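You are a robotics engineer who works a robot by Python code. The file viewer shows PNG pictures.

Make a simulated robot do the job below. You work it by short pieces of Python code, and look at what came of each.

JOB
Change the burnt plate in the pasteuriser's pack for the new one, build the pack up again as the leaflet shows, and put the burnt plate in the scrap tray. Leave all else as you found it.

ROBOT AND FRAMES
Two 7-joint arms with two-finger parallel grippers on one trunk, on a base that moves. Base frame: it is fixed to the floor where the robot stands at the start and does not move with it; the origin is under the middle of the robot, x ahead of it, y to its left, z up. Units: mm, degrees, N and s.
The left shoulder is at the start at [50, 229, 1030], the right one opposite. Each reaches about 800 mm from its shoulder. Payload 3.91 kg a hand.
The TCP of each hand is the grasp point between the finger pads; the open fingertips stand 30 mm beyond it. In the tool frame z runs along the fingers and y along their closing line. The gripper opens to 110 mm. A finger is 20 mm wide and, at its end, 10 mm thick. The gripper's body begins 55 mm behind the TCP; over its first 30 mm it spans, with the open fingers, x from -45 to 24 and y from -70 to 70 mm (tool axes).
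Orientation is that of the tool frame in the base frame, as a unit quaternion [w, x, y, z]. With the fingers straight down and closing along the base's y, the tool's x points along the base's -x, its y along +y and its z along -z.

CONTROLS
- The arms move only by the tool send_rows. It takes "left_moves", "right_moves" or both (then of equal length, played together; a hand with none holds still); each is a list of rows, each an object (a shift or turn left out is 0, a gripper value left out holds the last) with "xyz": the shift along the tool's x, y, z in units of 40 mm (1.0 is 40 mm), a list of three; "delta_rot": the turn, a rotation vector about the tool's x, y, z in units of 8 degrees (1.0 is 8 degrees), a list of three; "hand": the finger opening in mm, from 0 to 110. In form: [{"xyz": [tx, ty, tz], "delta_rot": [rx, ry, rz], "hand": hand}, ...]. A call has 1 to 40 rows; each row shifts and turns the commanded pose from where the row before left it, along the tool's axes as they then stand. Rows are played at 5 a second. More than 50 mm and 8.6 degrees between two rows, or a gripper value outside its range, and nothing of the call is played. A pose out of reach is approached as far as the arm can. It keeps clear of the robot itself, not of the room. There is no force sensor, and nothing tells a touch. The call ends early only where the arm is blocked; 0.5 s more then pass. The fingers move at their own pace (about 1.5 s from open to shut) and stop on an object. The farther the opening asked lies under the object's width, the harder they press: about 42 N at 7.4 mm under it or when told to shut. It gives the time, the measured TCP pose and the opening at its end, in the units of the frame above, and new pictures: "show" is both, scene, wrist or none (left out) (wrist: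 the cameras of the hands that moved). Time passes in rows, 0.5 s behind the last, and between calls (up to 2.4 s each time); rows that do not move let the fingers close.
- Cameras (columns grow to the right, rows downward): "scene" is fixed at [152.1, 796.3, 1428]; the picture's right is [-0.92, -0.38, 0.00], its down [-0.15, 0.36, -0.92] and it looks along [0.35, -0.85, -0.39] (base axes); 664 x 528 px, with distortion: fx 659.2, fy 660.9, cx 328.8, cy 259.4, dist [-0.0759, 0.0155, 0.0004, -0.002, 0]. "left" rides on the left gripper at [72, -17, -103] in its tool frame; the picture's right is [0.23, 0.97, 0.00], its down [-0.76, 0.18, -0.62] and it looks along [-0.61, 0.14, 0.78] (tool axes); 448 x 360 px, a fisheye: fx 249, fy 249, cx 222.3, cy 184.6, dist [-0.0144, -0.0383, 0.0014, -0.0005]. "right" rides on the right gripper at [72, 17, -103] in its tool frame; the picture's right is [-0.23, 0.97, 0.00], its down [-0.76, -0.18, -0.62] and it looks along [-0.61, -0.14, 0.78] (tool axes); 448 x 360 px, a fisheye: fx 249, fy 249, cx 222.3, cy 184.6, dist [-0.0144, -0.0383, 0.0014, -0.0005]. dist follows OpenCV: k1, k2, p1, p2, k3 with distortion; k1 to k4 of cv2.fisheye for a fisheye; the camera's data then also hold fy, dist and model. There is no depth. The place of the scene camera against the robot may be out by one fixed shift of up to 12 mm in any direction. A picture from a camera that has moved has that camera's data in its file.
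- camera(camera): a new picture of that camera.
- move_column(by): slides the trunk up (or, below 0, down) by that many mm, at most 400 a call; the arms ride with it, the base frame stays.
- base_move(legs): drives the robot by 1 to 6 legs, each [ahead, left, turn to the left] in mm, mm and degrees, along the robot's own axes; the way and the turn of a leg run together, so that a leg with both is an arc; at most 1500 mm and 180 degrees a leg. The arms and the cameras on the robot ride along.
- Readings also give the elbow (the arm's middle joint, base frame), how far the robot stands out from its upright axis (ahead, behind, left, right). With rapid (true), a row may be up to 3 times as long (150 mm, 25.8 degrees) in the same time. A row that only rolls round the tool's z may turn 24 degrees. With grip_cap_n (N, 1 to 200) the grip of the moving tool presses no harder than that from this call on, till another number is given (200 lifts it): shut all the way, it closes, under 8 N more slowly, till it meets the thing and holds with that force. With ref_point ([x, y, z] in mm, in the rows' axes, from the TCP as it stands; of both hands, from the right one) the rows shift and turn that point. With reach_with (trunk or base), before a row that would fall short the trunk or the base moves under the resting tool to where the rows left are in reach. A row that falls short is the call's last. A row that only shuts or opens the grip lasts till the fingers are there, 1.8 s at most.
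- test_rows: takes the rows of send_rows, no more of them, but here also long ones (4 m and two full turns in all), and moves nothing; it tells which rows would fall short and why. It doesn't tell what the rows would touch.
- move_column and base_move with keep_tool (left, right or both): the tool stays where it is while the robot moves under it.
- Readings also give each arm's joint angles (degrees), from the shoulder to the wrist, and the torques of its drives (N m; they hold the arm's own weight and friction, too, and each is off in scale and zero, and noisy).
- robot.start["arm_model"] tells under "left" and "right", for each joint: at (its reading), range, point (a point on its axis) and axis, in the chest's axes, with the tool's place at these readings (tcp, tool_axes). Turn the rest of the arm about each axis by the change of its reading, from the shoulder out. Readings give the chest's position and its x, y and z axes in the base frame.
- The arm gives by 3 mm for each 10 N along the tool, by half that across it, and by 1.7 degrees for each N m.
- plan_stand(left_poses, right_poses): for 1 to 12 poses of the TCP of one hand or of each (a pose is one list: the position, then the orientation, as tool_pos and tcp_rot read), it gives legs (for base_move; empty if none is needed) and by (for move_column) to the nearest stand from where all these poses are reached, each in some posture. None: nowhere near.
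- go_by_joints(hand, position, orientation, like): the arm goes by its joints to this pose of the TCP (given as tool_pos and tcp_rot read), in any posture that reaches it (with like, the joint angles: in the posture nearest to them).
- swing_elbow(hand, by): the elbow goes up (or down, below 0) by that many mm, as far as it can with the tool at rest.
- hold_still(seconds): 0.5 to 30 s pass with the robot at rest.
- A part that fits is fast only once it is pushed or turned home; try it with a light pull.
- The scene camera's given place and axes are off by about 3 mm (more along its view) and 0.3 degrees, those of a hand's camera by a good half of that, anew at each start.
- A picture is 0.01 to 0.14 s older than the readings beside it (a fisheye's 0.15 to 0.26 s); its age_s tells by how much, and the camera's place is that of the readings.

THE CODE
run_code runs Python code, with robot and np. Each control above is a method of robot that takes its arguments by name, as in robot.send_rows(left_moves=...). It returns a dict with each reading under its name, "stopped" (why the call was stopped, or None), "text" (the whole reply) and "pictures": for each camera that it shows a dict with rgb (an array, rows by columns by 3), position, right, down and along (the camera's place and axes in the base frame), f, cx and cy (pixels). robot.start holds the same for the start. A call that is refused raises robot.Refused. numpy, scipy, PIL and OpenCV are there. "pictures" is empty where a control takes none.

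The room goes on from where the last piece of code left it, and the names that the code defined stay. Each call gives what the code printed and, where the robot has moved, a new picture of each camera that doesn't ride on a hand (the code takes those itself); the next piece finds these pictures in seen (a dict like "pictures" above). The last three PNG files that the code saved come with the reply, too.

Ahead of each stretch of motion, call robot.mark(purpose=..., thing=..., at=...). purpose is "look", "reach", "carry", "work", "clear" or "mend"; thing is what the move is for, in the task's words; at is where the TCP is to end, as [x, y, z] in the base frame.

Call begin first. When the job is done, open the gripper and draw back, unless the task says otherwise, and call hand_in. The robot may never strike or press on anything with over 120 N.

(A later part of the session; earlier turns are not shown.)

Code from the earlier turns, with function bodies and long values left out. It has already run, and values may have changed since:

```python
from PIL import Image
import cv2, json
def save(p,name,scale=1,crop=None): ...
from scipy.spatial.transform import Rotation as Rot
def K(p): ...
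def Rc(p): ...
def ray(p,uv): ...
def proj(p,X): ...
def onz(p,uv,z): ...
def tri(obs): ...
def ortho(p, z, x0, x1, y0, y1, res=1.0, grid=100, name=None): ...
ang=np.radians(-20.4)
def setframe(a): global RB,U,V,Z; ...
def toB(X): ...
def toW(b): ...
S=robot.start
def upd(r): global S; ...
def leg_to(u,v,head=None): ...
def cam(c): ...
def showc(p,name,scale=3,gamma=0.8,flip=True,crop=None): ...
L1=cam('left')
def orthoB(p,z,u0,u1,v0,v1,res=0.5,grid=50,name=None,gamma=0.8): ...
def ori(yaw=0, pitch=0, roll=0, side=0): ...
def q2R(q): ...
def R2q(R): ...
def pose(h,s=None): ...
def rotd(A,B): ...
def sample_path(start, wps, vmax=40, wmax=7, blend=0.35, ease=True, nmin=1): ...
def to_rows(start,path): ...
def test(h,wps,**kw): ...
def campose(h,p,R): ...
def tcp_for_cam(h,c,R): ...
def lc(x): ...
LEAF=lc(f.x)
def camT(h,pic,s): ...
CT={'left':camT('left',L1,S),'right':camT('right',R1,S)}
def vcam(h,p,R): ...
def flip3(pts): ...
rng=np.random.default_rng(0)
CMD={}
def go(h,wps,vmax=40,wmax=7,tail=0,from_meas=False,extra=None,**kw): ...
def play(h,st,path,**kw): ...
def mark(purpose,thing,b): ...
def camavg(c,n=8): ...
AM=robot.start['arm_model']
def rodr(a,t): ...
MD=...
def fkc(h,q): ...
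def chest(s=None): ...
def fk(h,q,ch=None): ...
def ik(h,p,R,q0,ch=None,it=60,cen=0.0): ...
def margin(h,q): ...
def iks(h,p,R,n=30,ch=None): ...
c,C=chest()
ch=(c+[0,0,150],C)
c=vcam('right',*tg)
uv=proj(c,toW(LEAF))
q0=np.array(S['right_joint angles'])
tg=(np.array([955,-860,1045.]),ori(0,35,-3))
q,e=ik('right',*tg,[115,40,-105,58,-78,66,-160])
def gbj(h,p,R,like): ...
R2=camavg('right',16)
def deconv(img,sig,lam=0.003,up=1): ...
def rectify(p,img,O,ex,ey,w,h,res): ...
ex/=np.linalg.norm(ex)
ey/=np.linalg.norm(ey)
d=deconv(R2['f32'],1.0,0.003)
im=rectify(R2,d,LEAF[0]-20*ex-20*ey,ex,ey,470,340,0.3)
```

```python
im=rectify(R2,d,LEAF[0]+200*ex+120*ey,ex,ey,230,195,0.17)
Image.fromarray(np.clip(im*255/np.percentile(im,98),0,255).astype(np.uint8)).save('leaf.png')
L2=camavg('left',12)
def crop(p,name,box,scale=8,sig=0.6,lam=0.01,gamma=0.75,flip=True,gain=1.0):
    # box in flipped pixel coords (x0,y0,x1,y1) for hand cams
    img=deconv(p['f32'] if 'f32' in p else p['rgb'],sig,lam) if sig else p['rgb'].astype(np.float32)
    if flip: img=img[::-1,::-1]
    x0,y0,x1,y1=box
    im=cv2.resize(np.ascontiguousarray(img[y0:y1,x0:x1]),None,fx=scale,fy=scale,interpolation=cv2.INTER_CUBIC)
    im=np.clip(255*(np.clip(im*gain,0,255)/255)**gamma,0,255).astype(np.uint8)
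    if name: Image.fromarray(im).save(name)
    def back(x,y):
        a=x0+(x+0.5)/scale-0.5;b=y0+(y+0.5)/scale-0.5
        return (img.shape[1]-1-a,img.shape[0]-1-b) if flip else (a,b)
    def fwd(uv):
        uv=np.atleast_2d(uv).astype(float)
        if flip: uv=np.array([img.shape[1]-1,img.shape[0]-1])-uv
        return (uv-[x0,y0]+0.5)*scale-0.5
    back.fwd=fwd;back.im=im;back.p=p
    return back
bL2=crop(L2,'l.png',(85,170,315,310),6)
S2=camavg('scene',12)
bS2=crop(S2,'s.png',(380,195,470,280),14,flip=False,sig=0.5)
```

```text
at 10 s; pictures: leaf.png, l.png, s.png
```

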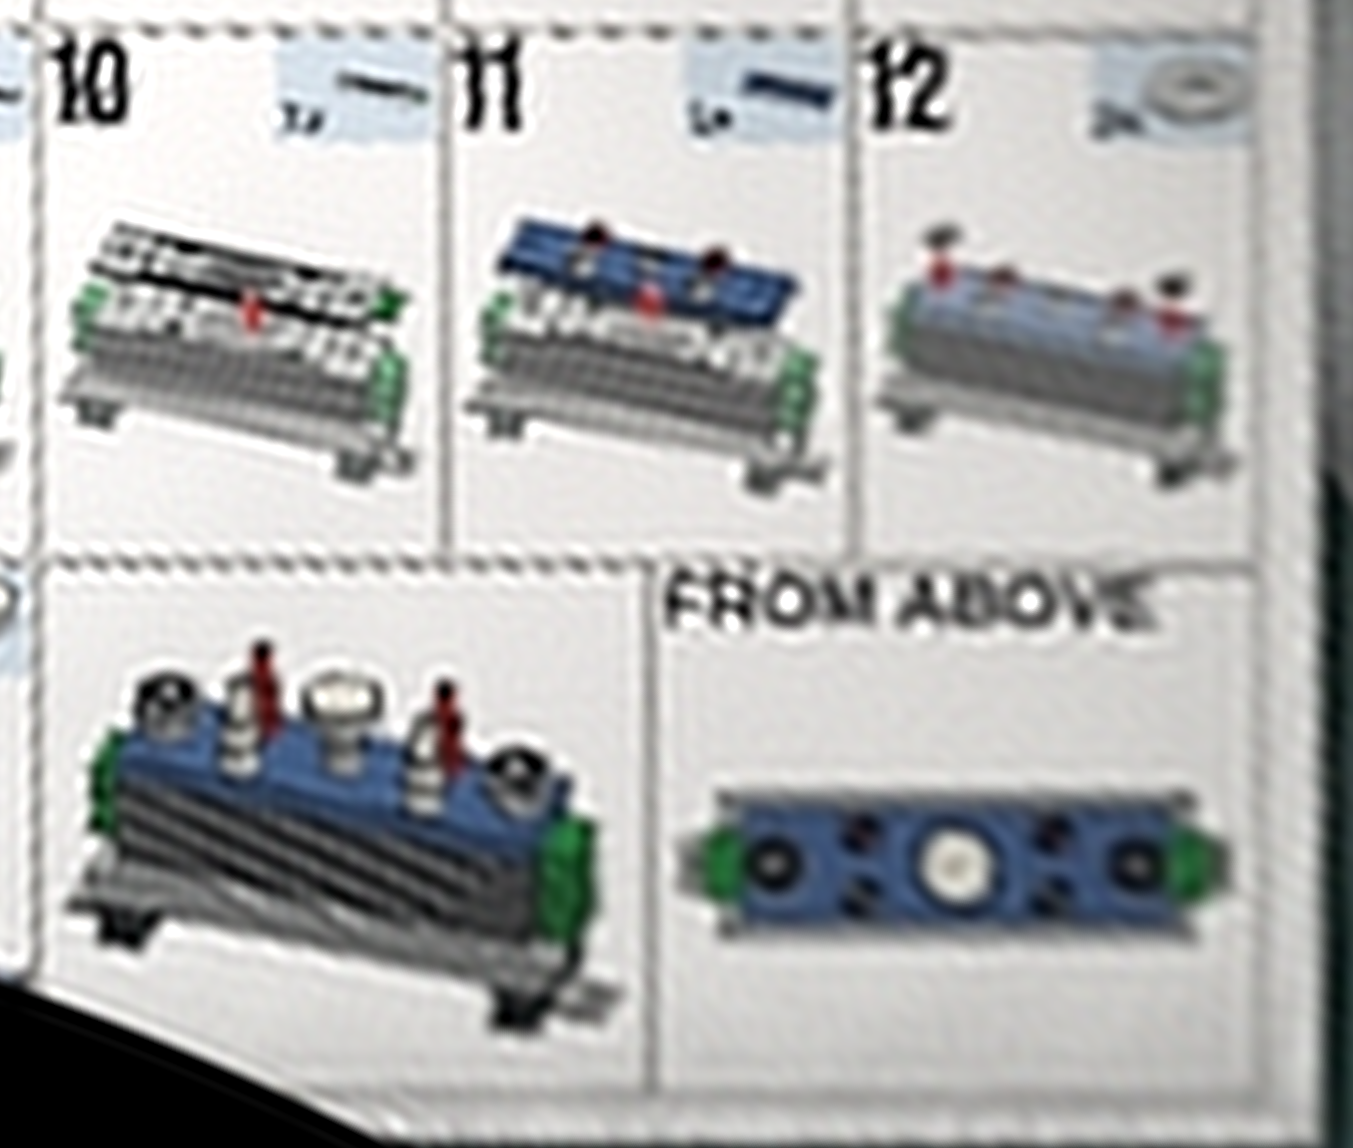

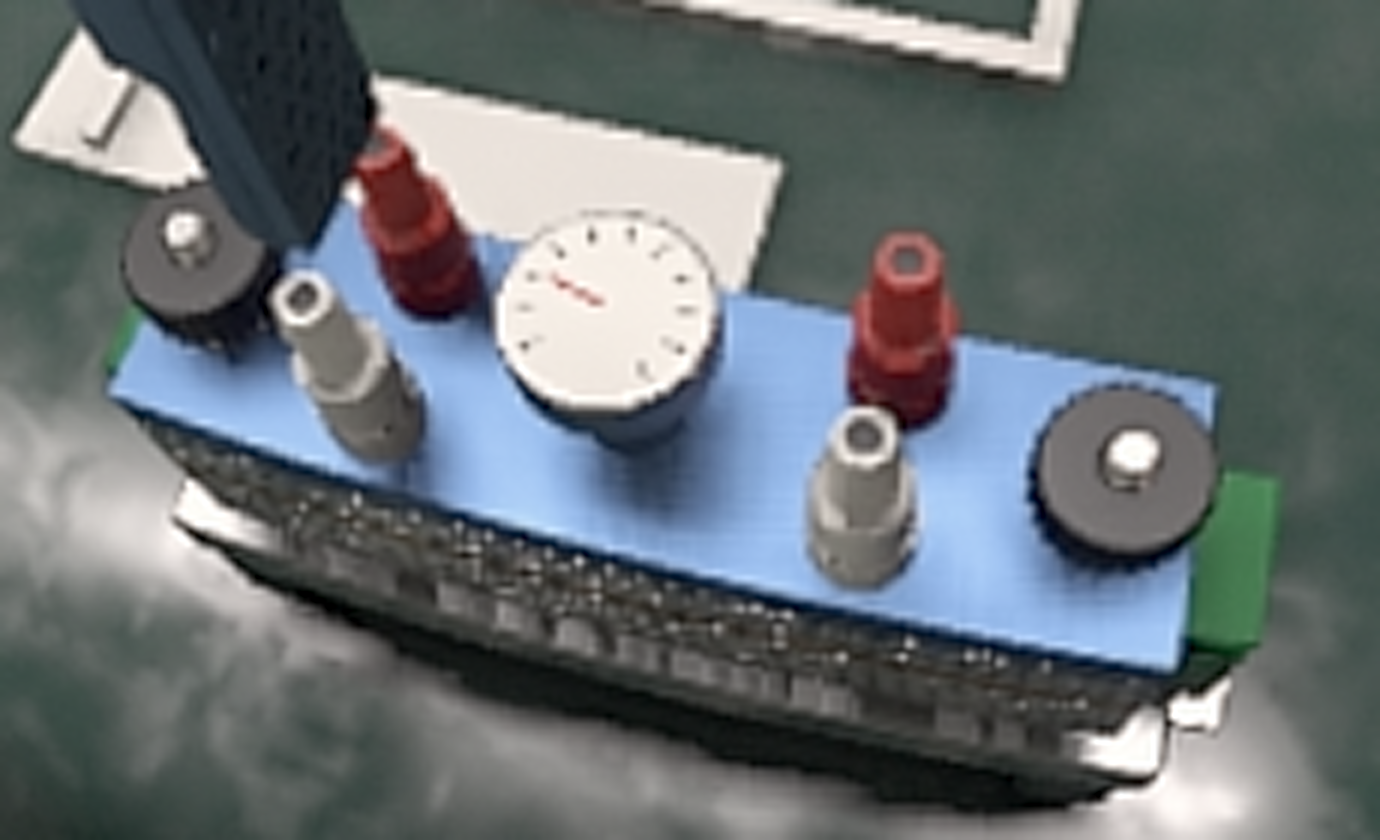

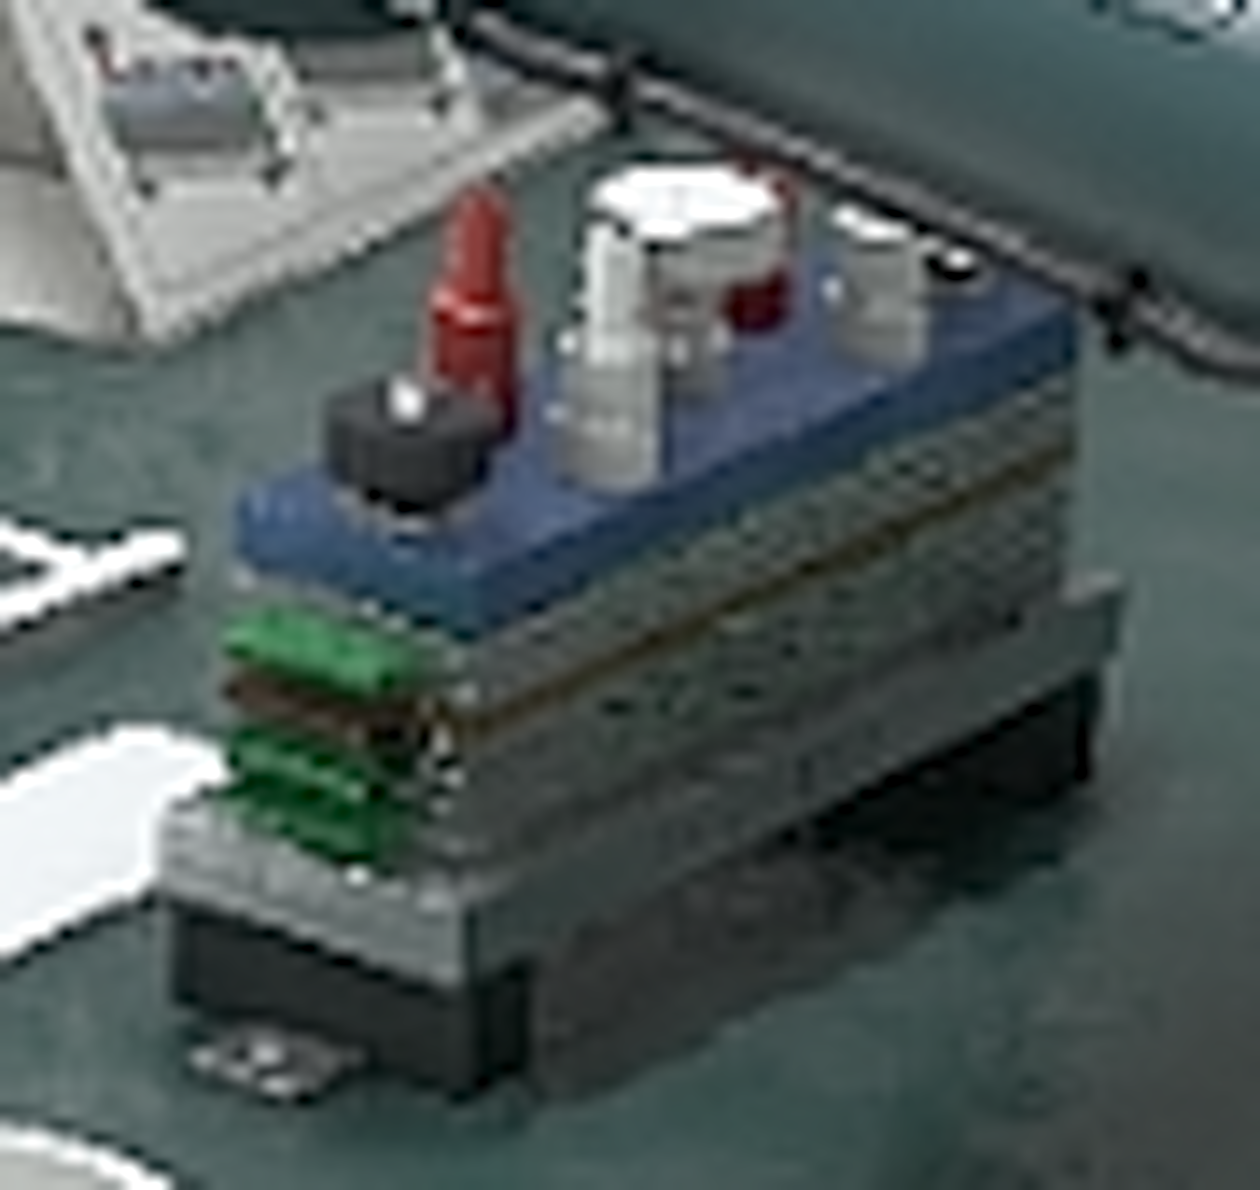

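```python
def chest_at(u,v,turn,z=1030): return (np.array([u,v,z*1.]),Rot.from_euler('z',turn,degrees=True).as_matrix())
chN=chest_at(320,-500,-15)
Ro=ori(42,62,0); po=tcp_for_cam('right',[605,-795,915],Ro); print(po)
qn=np.array(S['right_joint angles'])
A=(np.array([880,-800,965.]),ori(15,42,0))
q,e=ik('right',*A,qn,cen=0.3);print('A',q,e)
for ch in (chest(),chN):
    q2,e=ik('right',po,Ro,q,ch,cen=0.3,it=100);print('obs',q2,e,fk('right',q2,ch)[2][3])
c=vcam('right',po,Ro)
pk=np.array([[u,v,z] for u in (697,753) for v in (-392,-592) for z in (820,950)])
print(proj(c,toW(pk)))
print(proj(vcam('right',*A),toW([LEAF[3],LEAF[3]+200*ex,LEAF[3]-100*ey,LEAF[3]+200*ex-100*ey])))
print(test('right',[A,(po,Ro,20)]))
qL=np.array(S['left_joint angles'])
for nm,p,R in [('nutL',[725,-409,915],ori(0)),('nutR',[725,-577,915],ori(0)),('pack',[725,-490,880],ori(-90)),('packhi',[725,-490,980],ori(-90)),('rack0',[945,-215,830],ori()),('rack4',[945,-515,830],ori()),('rackhi',[945,-515,930],ori())]:
    for zz in (1030,1100):
        ch=chest_at(320,-500,-15,zz);q,e=ik('left',np.array(p,float),R,qL,ch,cen=0.3,it=80);print(nm,zz,q,round(e,1),fk('left',q,ch)[2][3])
```

```text
[ 709.1 -724.2  930.2]
A [  99.4   61.3  -89.    96.1 -100.3   59.5 -156.3] 2.0053353234623625e-13
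obs [  61.5   90.   -64.3  135.4  -99.5   26.3 -171.5] 1.4118347535282133e-13 [  360.9 -1037.2  1030.1]
obs [  94.9   68.5  -97.8  130.1 -100.2   24.7 -169.2] 1.2458843677697945e-13 [  363.8 -1039.8  1038.6]
[[383.5  58.2]
 [400.8 138.7]
 [324.1  23.2]
 [356.4 162.6]
 [355.2  64.2]
 [371.2 140.5]
 [280.3  41.4]
 [306.9 164. ]]
[[304.9  45.9]
 [145.7  61.9]
 [313.5 120.3]
 [157.8 140.5]]
every row is in reach
nutL 1030 [108.6  53.2 -96.1 122.5 104.1 -91.5  83.9] 0.0 [ 673.9 -113.  1092.2]
nutL 1100 [ 95.6  54.  -95.3 124.5  92.3 -87.5  85.3] 0.0 [ 680.3 -111.9 1117.4]
nutR 1030 [106.8  20.9 -95.9 101.  105.5 -87.3  93.9] 0.0 [ 726.3 -276.5 1113.9]
nutR 1100 [ 97.1  21.1 -97.2 102.7  95.5 -84.1  95.9] 0.0 [ 736.  -278.  1134.2]
pack 1030 [102.7  37.5 -96.8 115.4  99.5 -86.7   2. ] 0.0 [ 716.  -189.8 1084.2]
pack 1100 [ 91.2  37.6 -97.1 115.7  88.1 -83.9   3.2] 0.0 [ 721.5 -191.1 1102.8]
packhi 1030 [116.4  36.2 -94.7 109.7 113.7 -93.2  -1.6] 0.0 [ 698.1 -191.6 1145.1]
packhi 1100 [107.1  37.3 -96.2 114.4 104.1 -88.3   1.1] 0.0 [ 711.5 -189.7 1174. ]
rack0 1030 [ 87.1  57.7 -87.3  69.8  88.5 -89.8  27.1] 0.0 [ 668.8  -96.2 1021.8]
rack0 1100 [ 75.3  56.1 -81.1  67.6  83.7 -83.8  26.2] 0.0 [ 668.8 -101.3 1054.8]
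rack4 1030 [ 88.7  17.7 -89.3  53.1  88.8 -89.5  50.3] 0.0 [ 738.1 -296.9 1023.2]
rack4 1100 [ 79.9  16.4 -85.4  50.3  81.5 -85.1  48.9] 0.0 [ 733.7 -303.  1048.4]
rackhi 1030 [100.3  16.1 -92.8  49.5  97.5 -96.5  48.6] 0.0 [ 733.3 -304.6 1083.4]
rackhi 1100 [ 92.3  17.7 -90.6  52.9  91.7 -91.4  50.3] 0.0 [ 737.9 -297.1 1112. ]
at 10 s; pictures: scene
```

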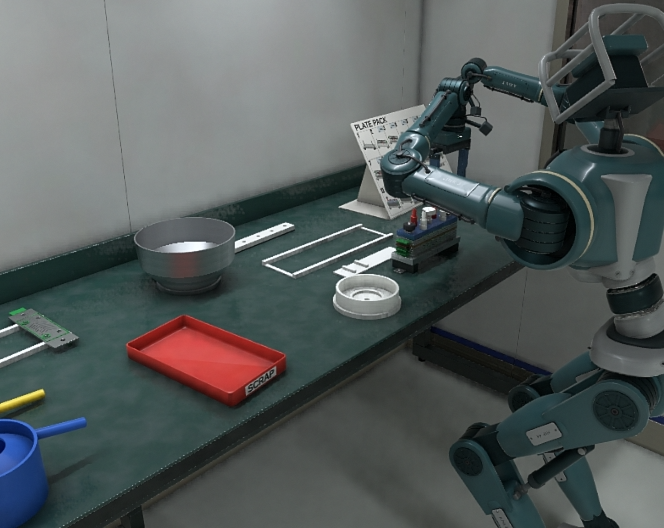

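```python
A=(np.array([885,-795,965.]),ori(15,42,0),70)
mark('look','leaflet, bottom row',A[0])
go('right',[A])
R3=camavg('right',16)
d3=deconv(R3['f32'],1.0,0.003)
im=rectify(R3,d3,LEAF[0]-10*ex+100*ey,ex,ey,340,215,0.22)
Image.fromarray(np.clip(im*255/np.percentile(im,98),0,255).astype(np.uint8)).save('leaf.png')
showc(R3,'r.png')
print(camT('right',R3,S)[0],camT('right',R2,R2['S'])[0],camT('left',L2,L2['S'])[0])
```

```text
right rows 5 t 11.1 at [ 885.2 -794.6  966. ] err [0.2 0.4 1. ] rot err [-0.3 -0.3 -0.1] grip 70.0
[  73.7   17.6 -103.6] [  73.6   16.9 -103.7] [  72.2  -17.8 -101.4]
at 11 s; pictures: scene, leaf.png, r.png
```

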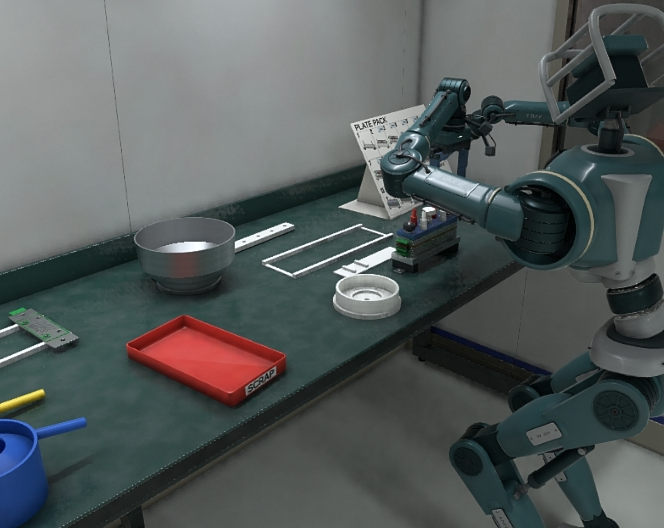

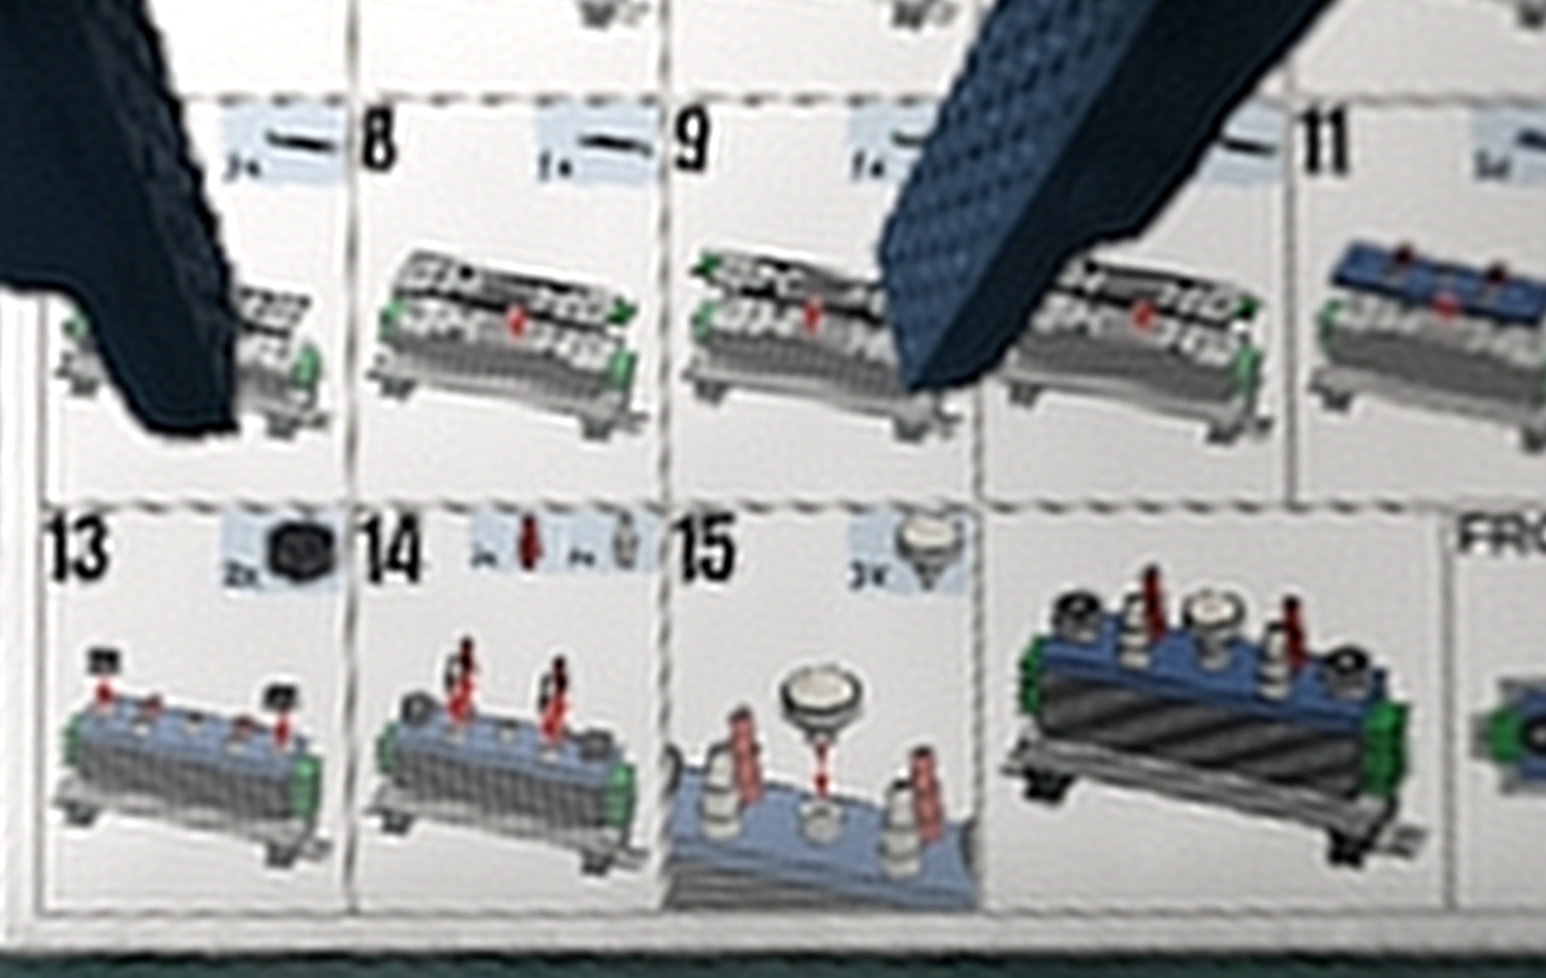

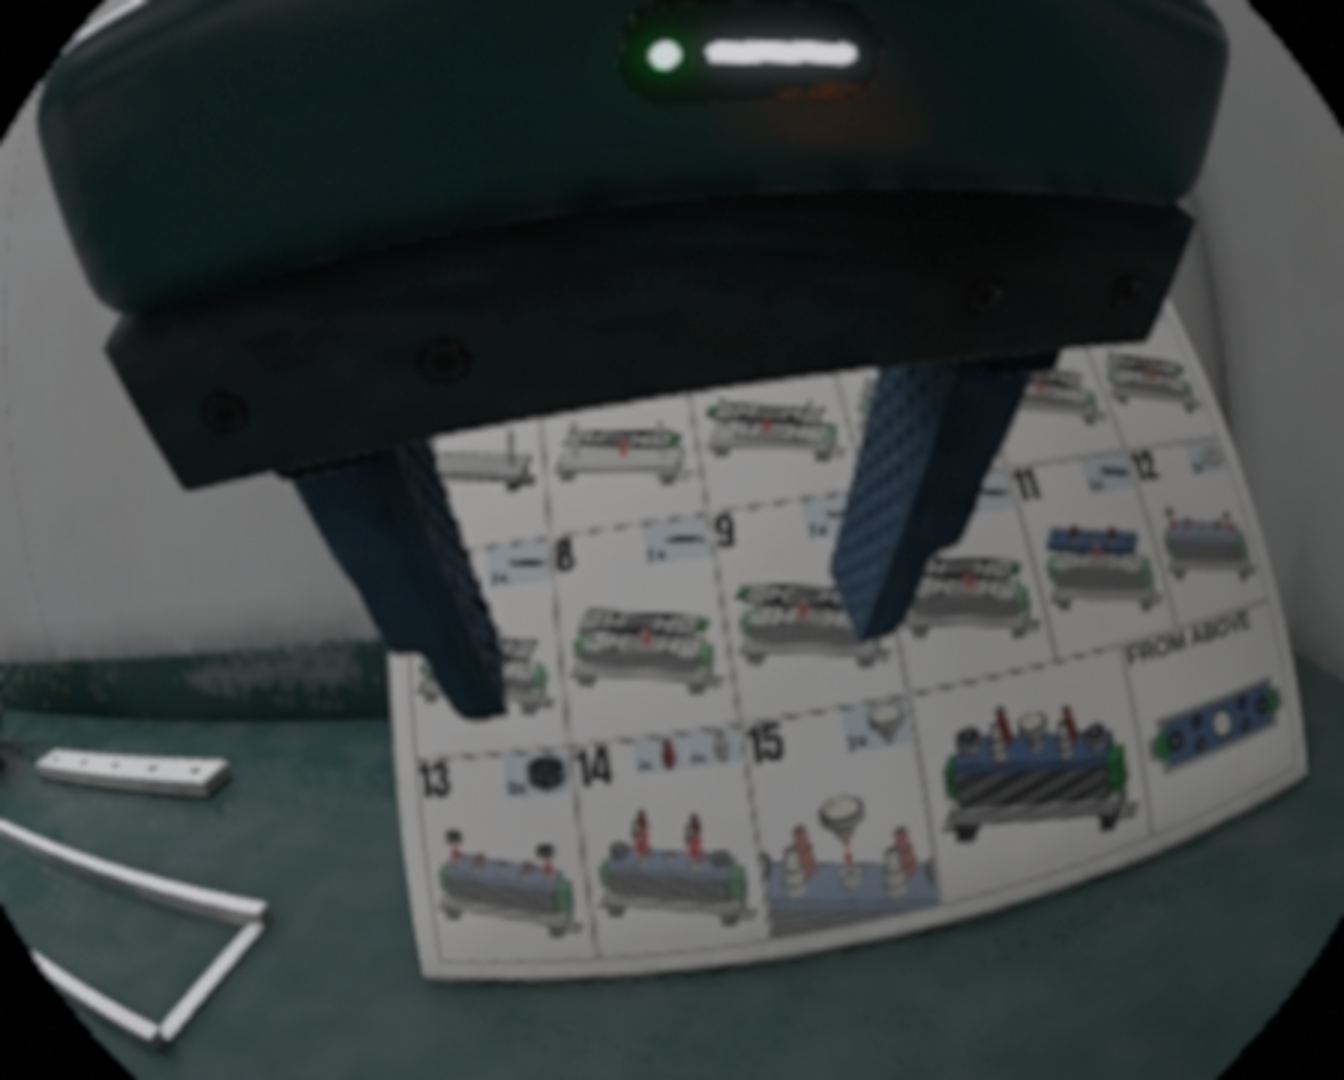

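```python
print(np.round(L1['position'],2),np.round(L2['position'],2),rotd(Rc(L1),Rc(L2)))
Ro=ori(42,62,6); po=np.array([705,-708,928.])
print(test('right',[(po,Ro,0)]))
mark('look','plate pack, from the side',po)
go('right',[(po,Ro,0)])
lg=leg_to(320,-500,np.degrees(ang)-15);print(lg)
mark('reach','plate pack and rack',pose('left')[0])
r=upd(robot.base_move(legs=[lg],keep_tool='both'));print(r['text'])
L3=camavg('left',8);R4=camavg('right',16)
showc(R4,'r.png');showc(L3,'l.png')
```

```text
[ 399.6 -737.3 1106.7] [ 398.8 -735.8 1105.7] [0.1 0.  0.1]
every row is in reach
right rows 7 t 13.0 at [ 706.1 -707.7  929.6] err [1.1 0.3 1.6] rot err [0.2 0.  0.2] grip 0.0
[28.949554647202486, 1.05632384366893, -15.399999999999999]
time: 15.9
left_tool_pos: [473.0, -744.6, 1004.5]
left_tcp_rot: [0.0, 0.177, 0.984, 0.002]
left_grip_width: 110.2
left_joint angles: [94.4, 23.4, -63.7, 104.9, 102.2, -116.0, 100.6]
left_joint torques: [14.61, 0.01, 4.53, -1.01, -0.14, 0.08, 0.0]
left_elbow: [593.5, -506.3, 1059.5]
right_tool_pos: [413.1, -909.0, 928.8]
right_tcp_rot: [0.497, -0.114, 0.852, 0.121]
right_grip_width: 0.0
right_joint angles: [107.3, 64.0, -111.2, 131.3, -110.5, 21.0, -148.5]
right_joint torques: [9.59, -1.23, 5.93, -0.19, -0.1, -0.8, -0.01]
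right_elbow: [-6.4, -1100.3, 1064.1]
trunk travel left (down, up): [-248.0, 255.0]
robot x, y, heading: [119.9, -581.5, -35.4]
stands out: [456.0, 295.0, 401.0, 564.0]
chest position: [120.9, -581.2, 1027.7]
chest axes: [[0.8133, -0.5818, 0.0], [0.5818, 0.8133, 0.0], [0.0, 0.0, 1.0]]
at 16 s; pictures: scene, r.png, l.png
```

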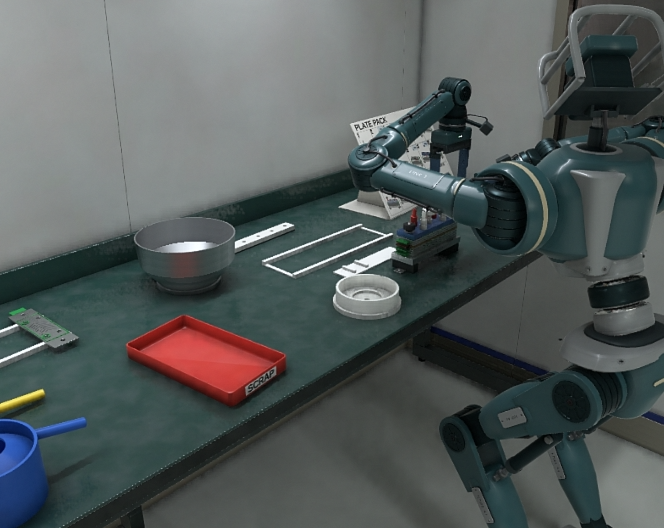

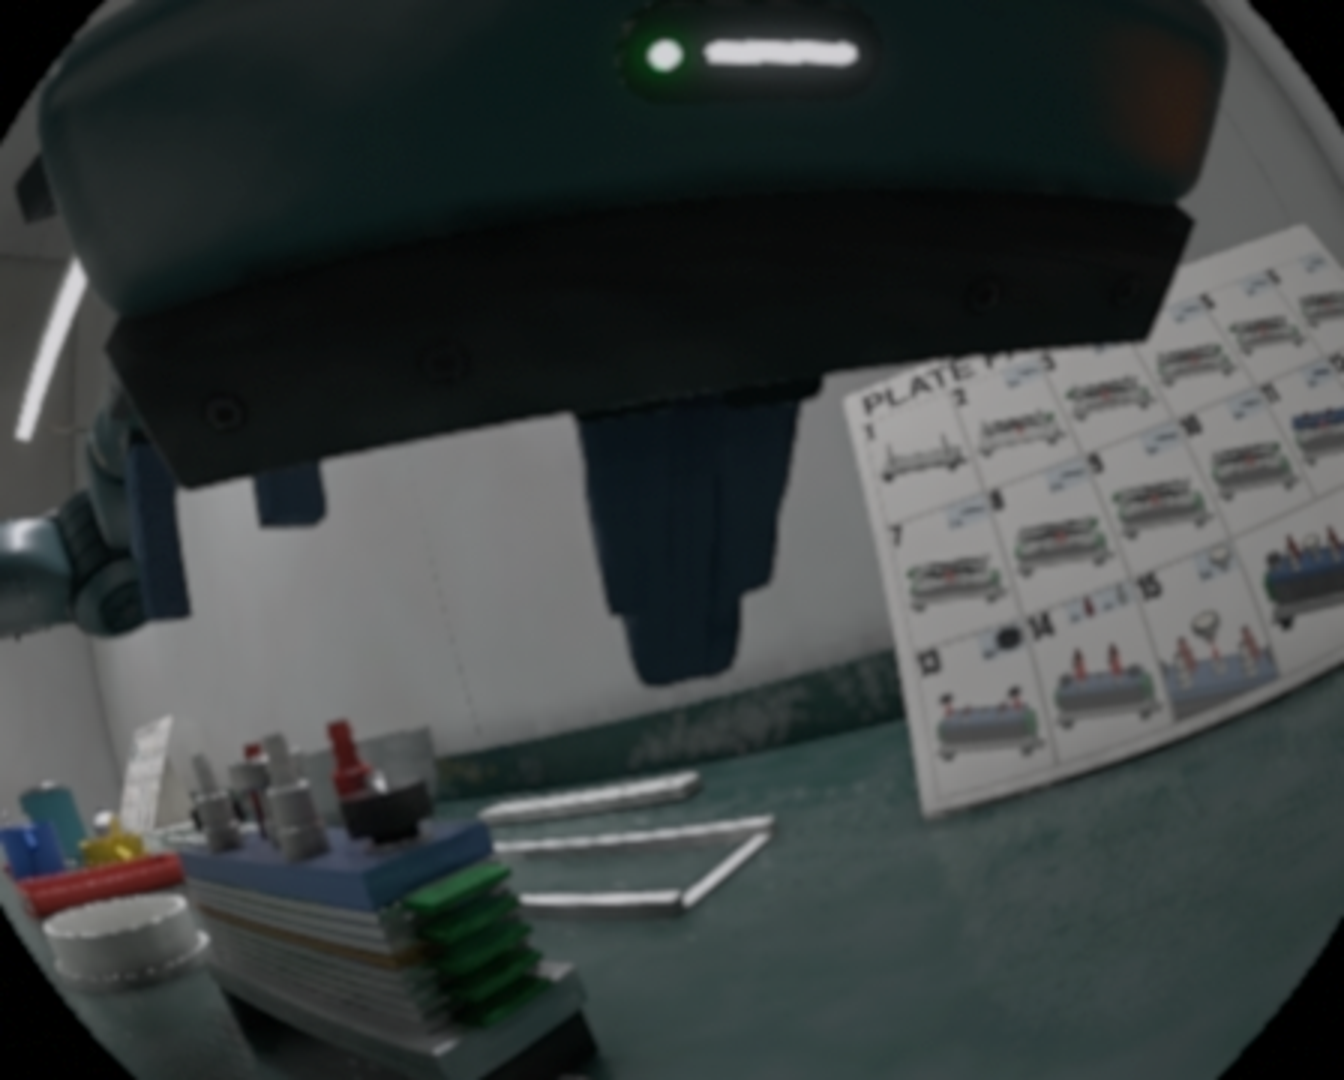

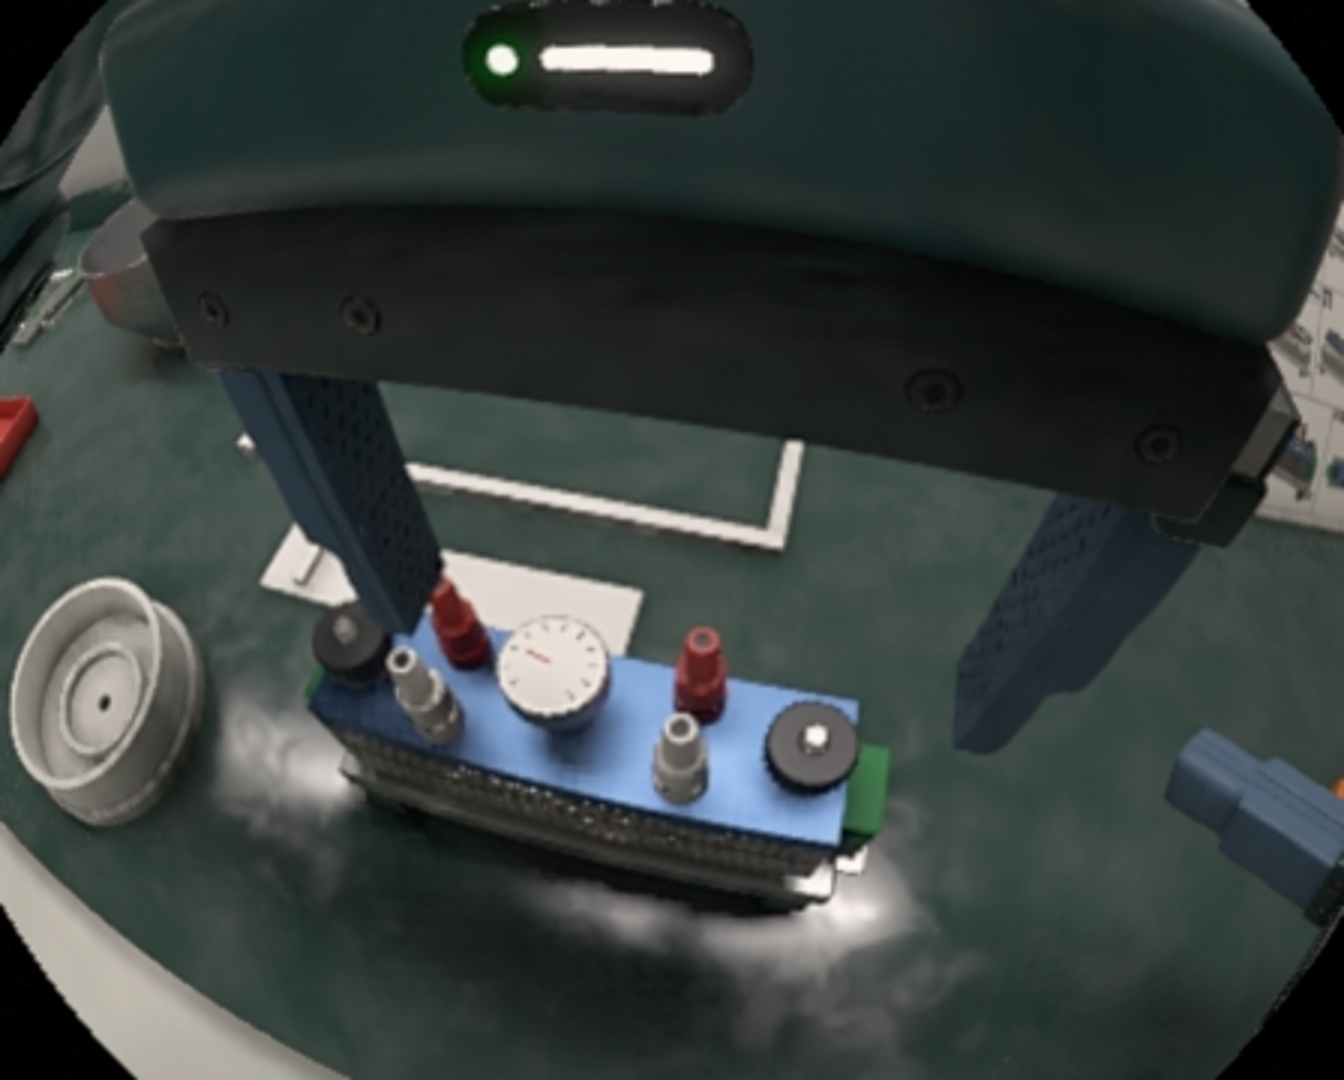

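```python
SIG={'left':0.6,'right':1.0,'scene':0.5}
def shot(c,n=None):
    p=camavg(c,n or (12 if c=='right' else 5)); p['cam']=c
    p['dec']=deconv(p['f32'],SIG[c],0.004 if c=='right' else 0.015); return p
for p,c in ((L3,'left'),(R4,'right')):
    p['cam']=c;p['dec']=deconv(p['f32'],SIG[c],0.004 if c=='right' else 0.015)
class View:
    def __init__(s,p,center,width,up=(0,0,1),size=(1400,900),gamma=0.7,gain=1.0):
        s.p=p;c=toB(p['position']);d=np.array(center,float)-c;D=np.linalg.norm(d);d/=D
        x=np.cross(d,np.array(up,float));x/=np.linalg.norm(x);y=np.cross(d,x)
        s.R=np.c_[x,y,d];s.c=c;s.f=size[0]*D/width;s.size=size
        a,b=np.meshgrid(np.arange(size[0]),np.arange(size[1]))
        pts=c+200*np.c_[(a.ravel()-size[0]/2)/s.f,(b.ravel()-size[1]/2)/s.f,np.ones(a.size)]@s.R.T
        uv=proj(p,toW(pts)).reshape(a.shape+(2,)).astype(np.float32)
        im=cv2.remap(p['dec'],uv[...,0],uv[...,1],cv2.INTER_CUBIC)
        s.im=np.clip(255*(np.clip(im*gain,0,255)/255)**gamma,0,255).astype(np.uint8);s.out=s.im.copy()
    def uv(s,x,y):
        return proj(s.p,toW(s.c+200*s.R@np.array([(x-s.size[0]/2)/s.f,(y-s.size[1]/2)/s.f,1])))
    def fromuv(s,uv):
        d=toB(np.atleast_2d(ray(s.p,uv)))@s.R
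        return d[:,:2]/d[:,2:]*s.f+np.array(s.size)/2
    def px(s,X,p=None):
        return s.fromuv(proj(p or s.p,toW(np.atleast_2d(X))))
    def line(s,X,col=(255,255,0),p=None,closed=False):
        q=s.px(X,p);cv2.polylines(s.out,[np.round(q*16).astype(np.int32)],closed,col,1,cv2.LINE_AA,4);return s
    def dots(s,X,col=(255,0,255),p=None):
        for q in s.px(X,p): cv2.drawMarker(s.out,(int(round(q[0])),int(round(q[1]))),col,0,9,1)
        return s
    def z(s,x,y,z): return toB(onz(s.p,s.uv(x,y),z))
    def plane(s,x,y,axis,val):
        d=toB(ray(s.p,s.uv(x,y)));return s.c+d*(val-s.c[axis])/d[axis]
    def save(s,n): Image.fromarray(s.out).save(n);return s
vR=View(R4,[725,-540,870],170,size=(1400,1100),gamma=0.65).save('r.png')
vL=View(L3,[730,-490,880],260,up=(1,0,0),size=(1500,700)).save('l.png')
```

```text
at 16 s; pictures: r.png, l.png
```

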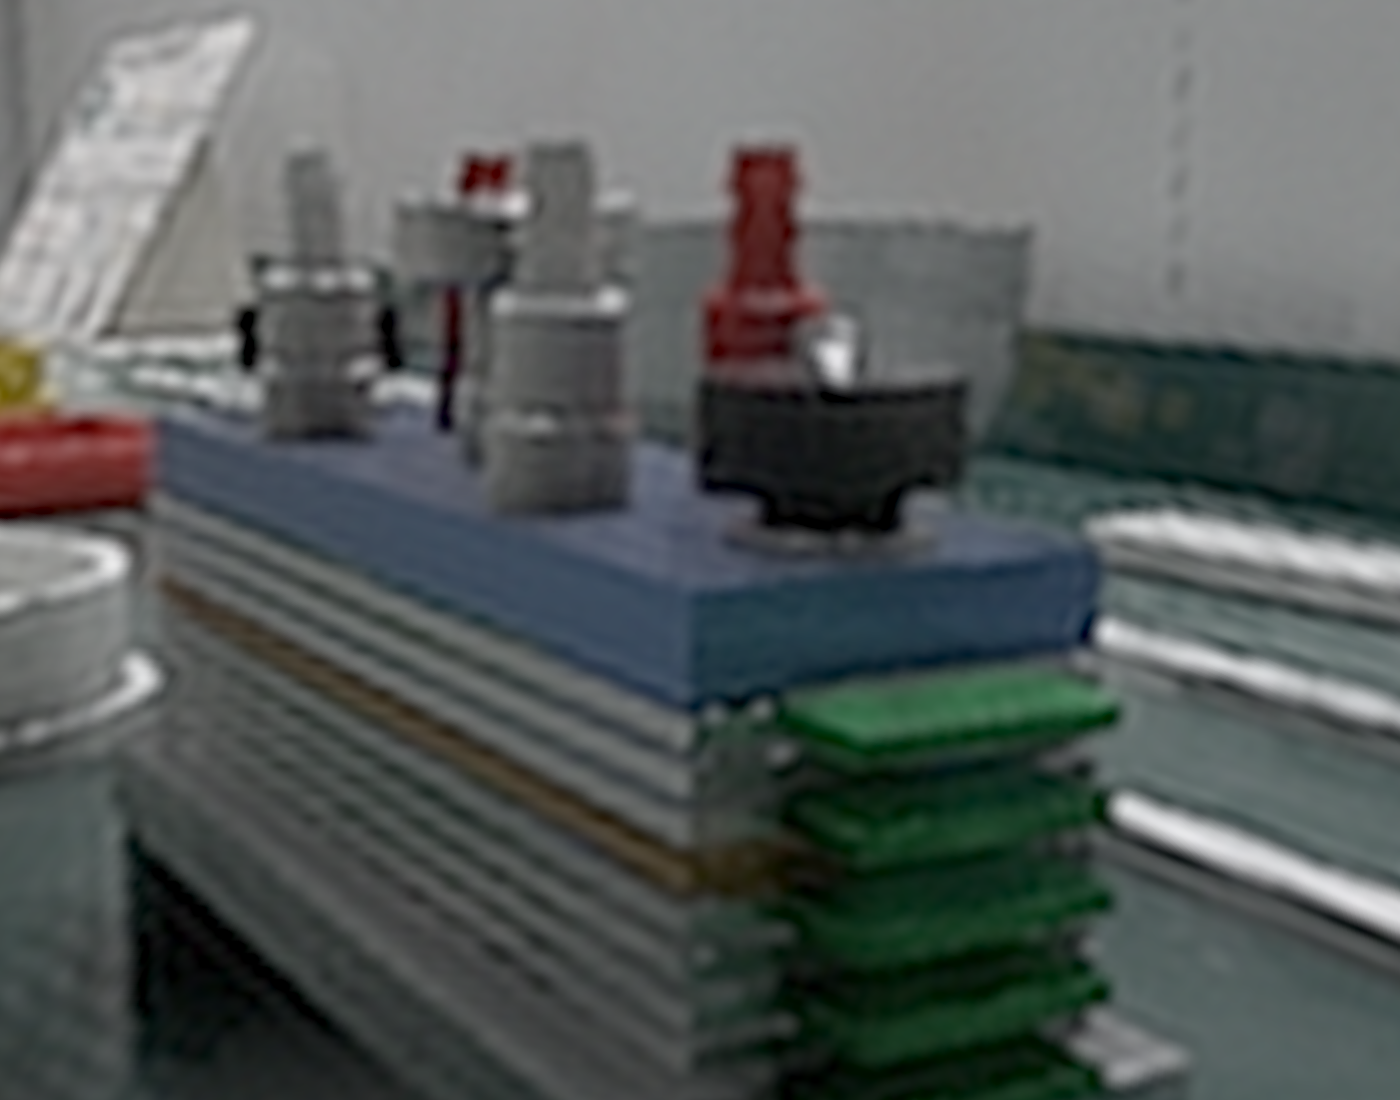

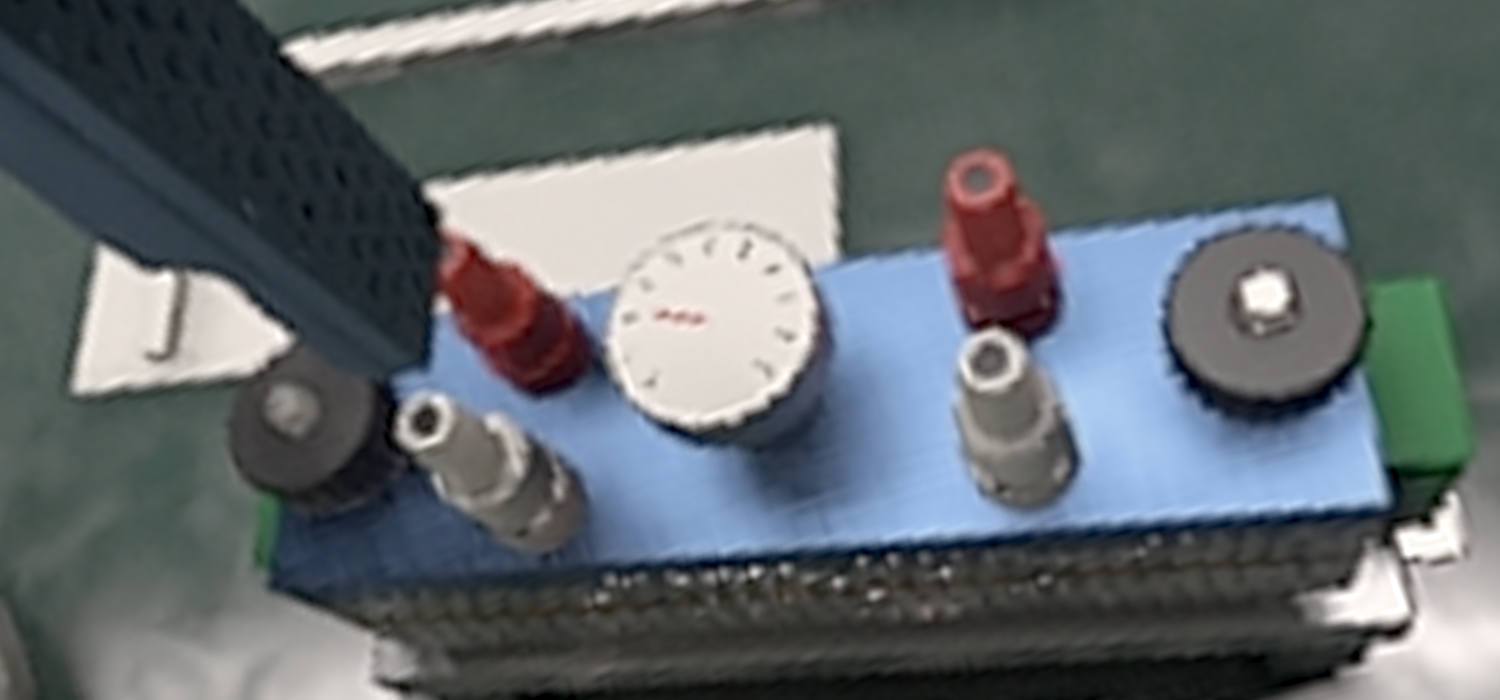

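```python
pts={'cNR':((695,595),(1391,503)),'cFR':((1100,543),(1333,199)),'cNL':((152,428),(270,585)),'redR':((765,148),(980,180)),'whR':((560,143),(993,358)),'whL':((310,153),(425,422)),'rodR':((832,315),(1266,292)),'nutR':((832,382),(1267,315)),'gauge':((517,203),(713,326))}
T3={}
for k,(a,b) in pts.items():
    X,e=tri([(R4,vR.uv(*a)),(L3,vL.uv(*b))]);T3[k]=toB(X);print(k,toB(X),e)
zt=T3['nutR'][2]
print('nutL',vL.z(305,422,zt),'rodL',vL.z(290,408,T3['rodR'][2]))
print('nut dia',vL.z(1170,320,zt)-vL.z(1365,310,zt))
v0=T3['cNR']
for y in (595,712,755,800,848,893,1070): print(y,vR.plane(693,y,1,v0[1]))
n=T3['nutR']
def onaxis(vw,x,y,c):
    d=toB(ray(vw.p,vw.uv(x,y)));h=(c-vw.c)[:2];t=(h@h)/(d[:2]@h);X=vw.c+t*d
    hh=h/np.linalg.norm(h);return np.array([(X-c)[:2]@np.array([hh[1],-hh[0]]),X[2]])
for q in [(698,382),(970,380),(700,485),(965,485),(762,520),(902,520),(728,530),(940,530),(728,545),(800,340),(862,340),(832,312)]: print(q,onaxis(vR,*q,n))
for q in [(525,150),(595,150),(490,300),(630,300),(490,420),(490,505)]: print(q,onaxis(vR,*q,T3['whR']))
```

```text
cNR [ 696.3 -589.1  874.9] [array([ 0.6, -0.4]), array([-0.4,  0.5])]
cFR [ 747.3 -588.1  876. ] [array([-0.,  0.]), array([ 0., -0.])]
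cNL [ 697.4 -396.   872.3] [array([ 0.4, -0.1]), array([-0.3,  0.5])]
redR [ 736.4 -535.2  918. ] [array([ 0.3, -0.2]), array([-0.3,  0.4])]
whR [ 708.4 -535.3  918.4] [array([ 0.4, -0.3]), array([-0.4,  0.5])]
whL [ 707.9 -449.8  918.1] [array([ 0.5, -0.2]), array([-0.5,  0.7])]
rodR [ 721.8 -573.5  900.1] [array([ 0.3, -0.3]), array([-0.3,  0.4])]
nutR [ 721.4 -573.9  893. ] [array([ 0.5, -0.4]), array([-0.4,  0.5])]
gauge [ 721.8 -493.   910.9] [array([ 0.6, -0.4]), array([-0.6,  0.8])]
nutL [ 719.7 -412.5  893. ] rodL [ 719.6 -413.9  900.1]
nut dia [ 1.7 27.5  0. ]
595 [ 696.8 -589.1  875.1]
712 [ 696.8 -589.1  863.6]
755 [ 696.8 -589.1  859.3]
800 [ 696.8 -589.1  854.8]
848 [ 696.8 -589.1  849.9]
893 [ 696.7 -589.1  845.3]
1070 [ 696.7 -589.1  827. ]
(698, 382) [-13.6 893.2]
(970, 380) [ 15.1 893.6]
(700, 485) [-13.4 882.2]
(965, 485) [ 14.8 882.4]
(762, 520) [ -6.8 878.4]
(902, 520) [  8.2 878.6]
(728, 530) [-10.4 877.3]
(940, 530) [ 12.2 877.5]
(728, 545) [-10.4 875.7]
(800, 340) [ -2.8 897.7]
(862, 340) [  3.7 897.7]
(832, 312) [  0.5 900.6]
(525, 150) [ -3.5 917.8]
(595, 150) [  4.6 917.8]
(490, 300) [ -7.9 900.5]
(630, 300) [  8.5 900.4]
(490, 420) [ -8.1 886.3]
(490, 505) [ -8.2 876.2]
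at 16 s; pictures: none, as the robot has not moved
```

```python
def tool_of(p,h):  # tool pose implied by the camera pose of a picture (nominal mount)
    t,Q=CT[h];Rw=Rc(p)@Q.T;return toB(p['position']-Rw@t),RB.T@Rw
CT['left']=(np.array([72.1,-17.7,-102.5]),CT['left'][1]);CT['right']=(np.array([73.9,16.8,-103.2]),CT['right'][1])
pr,Rr=tool_of(R4,'right');pl,Rl=tool_of(L3,'left');print(pr,pl)
def fing(p,R,w,th=10,z0=30,z1=0):
    out=[]
    for s in (1,-1):
        for z in (z0,z1):
            out.append(np.array([p+R@np.array([x,s*y,z]) for x,y in ((-10,w/2),(10,w/2),(10,w/2+th),(-10,w/2+th))]))
    return out
v=View(L3,pr,110,up=(1,0,0),size=(1000,800))
for f_ in fing(pr,Rr,0): v.line(f_,closed=True)
v.save('a.png')
v=View(L3,pl+[0,0,-5],190,up=(1,0,0),size=(1500,800),gamma=0.55)
for f_ in fing(pl,Rl,110): v.line(f_,closed=True)
v.save('b.png')
v=View(R4,pl+[0,0,-25],150,size=(1200,800),gamma=0.55)
for f_ in fing(pl,Rl,110): v.line(f_,closed=True)
v.save('c.png')
```

```text
[ 704.2 -708.1  928.8] [ 702.  -534.  1003.8]
at 16 s; pictures: a.png, b.png, c.png
```

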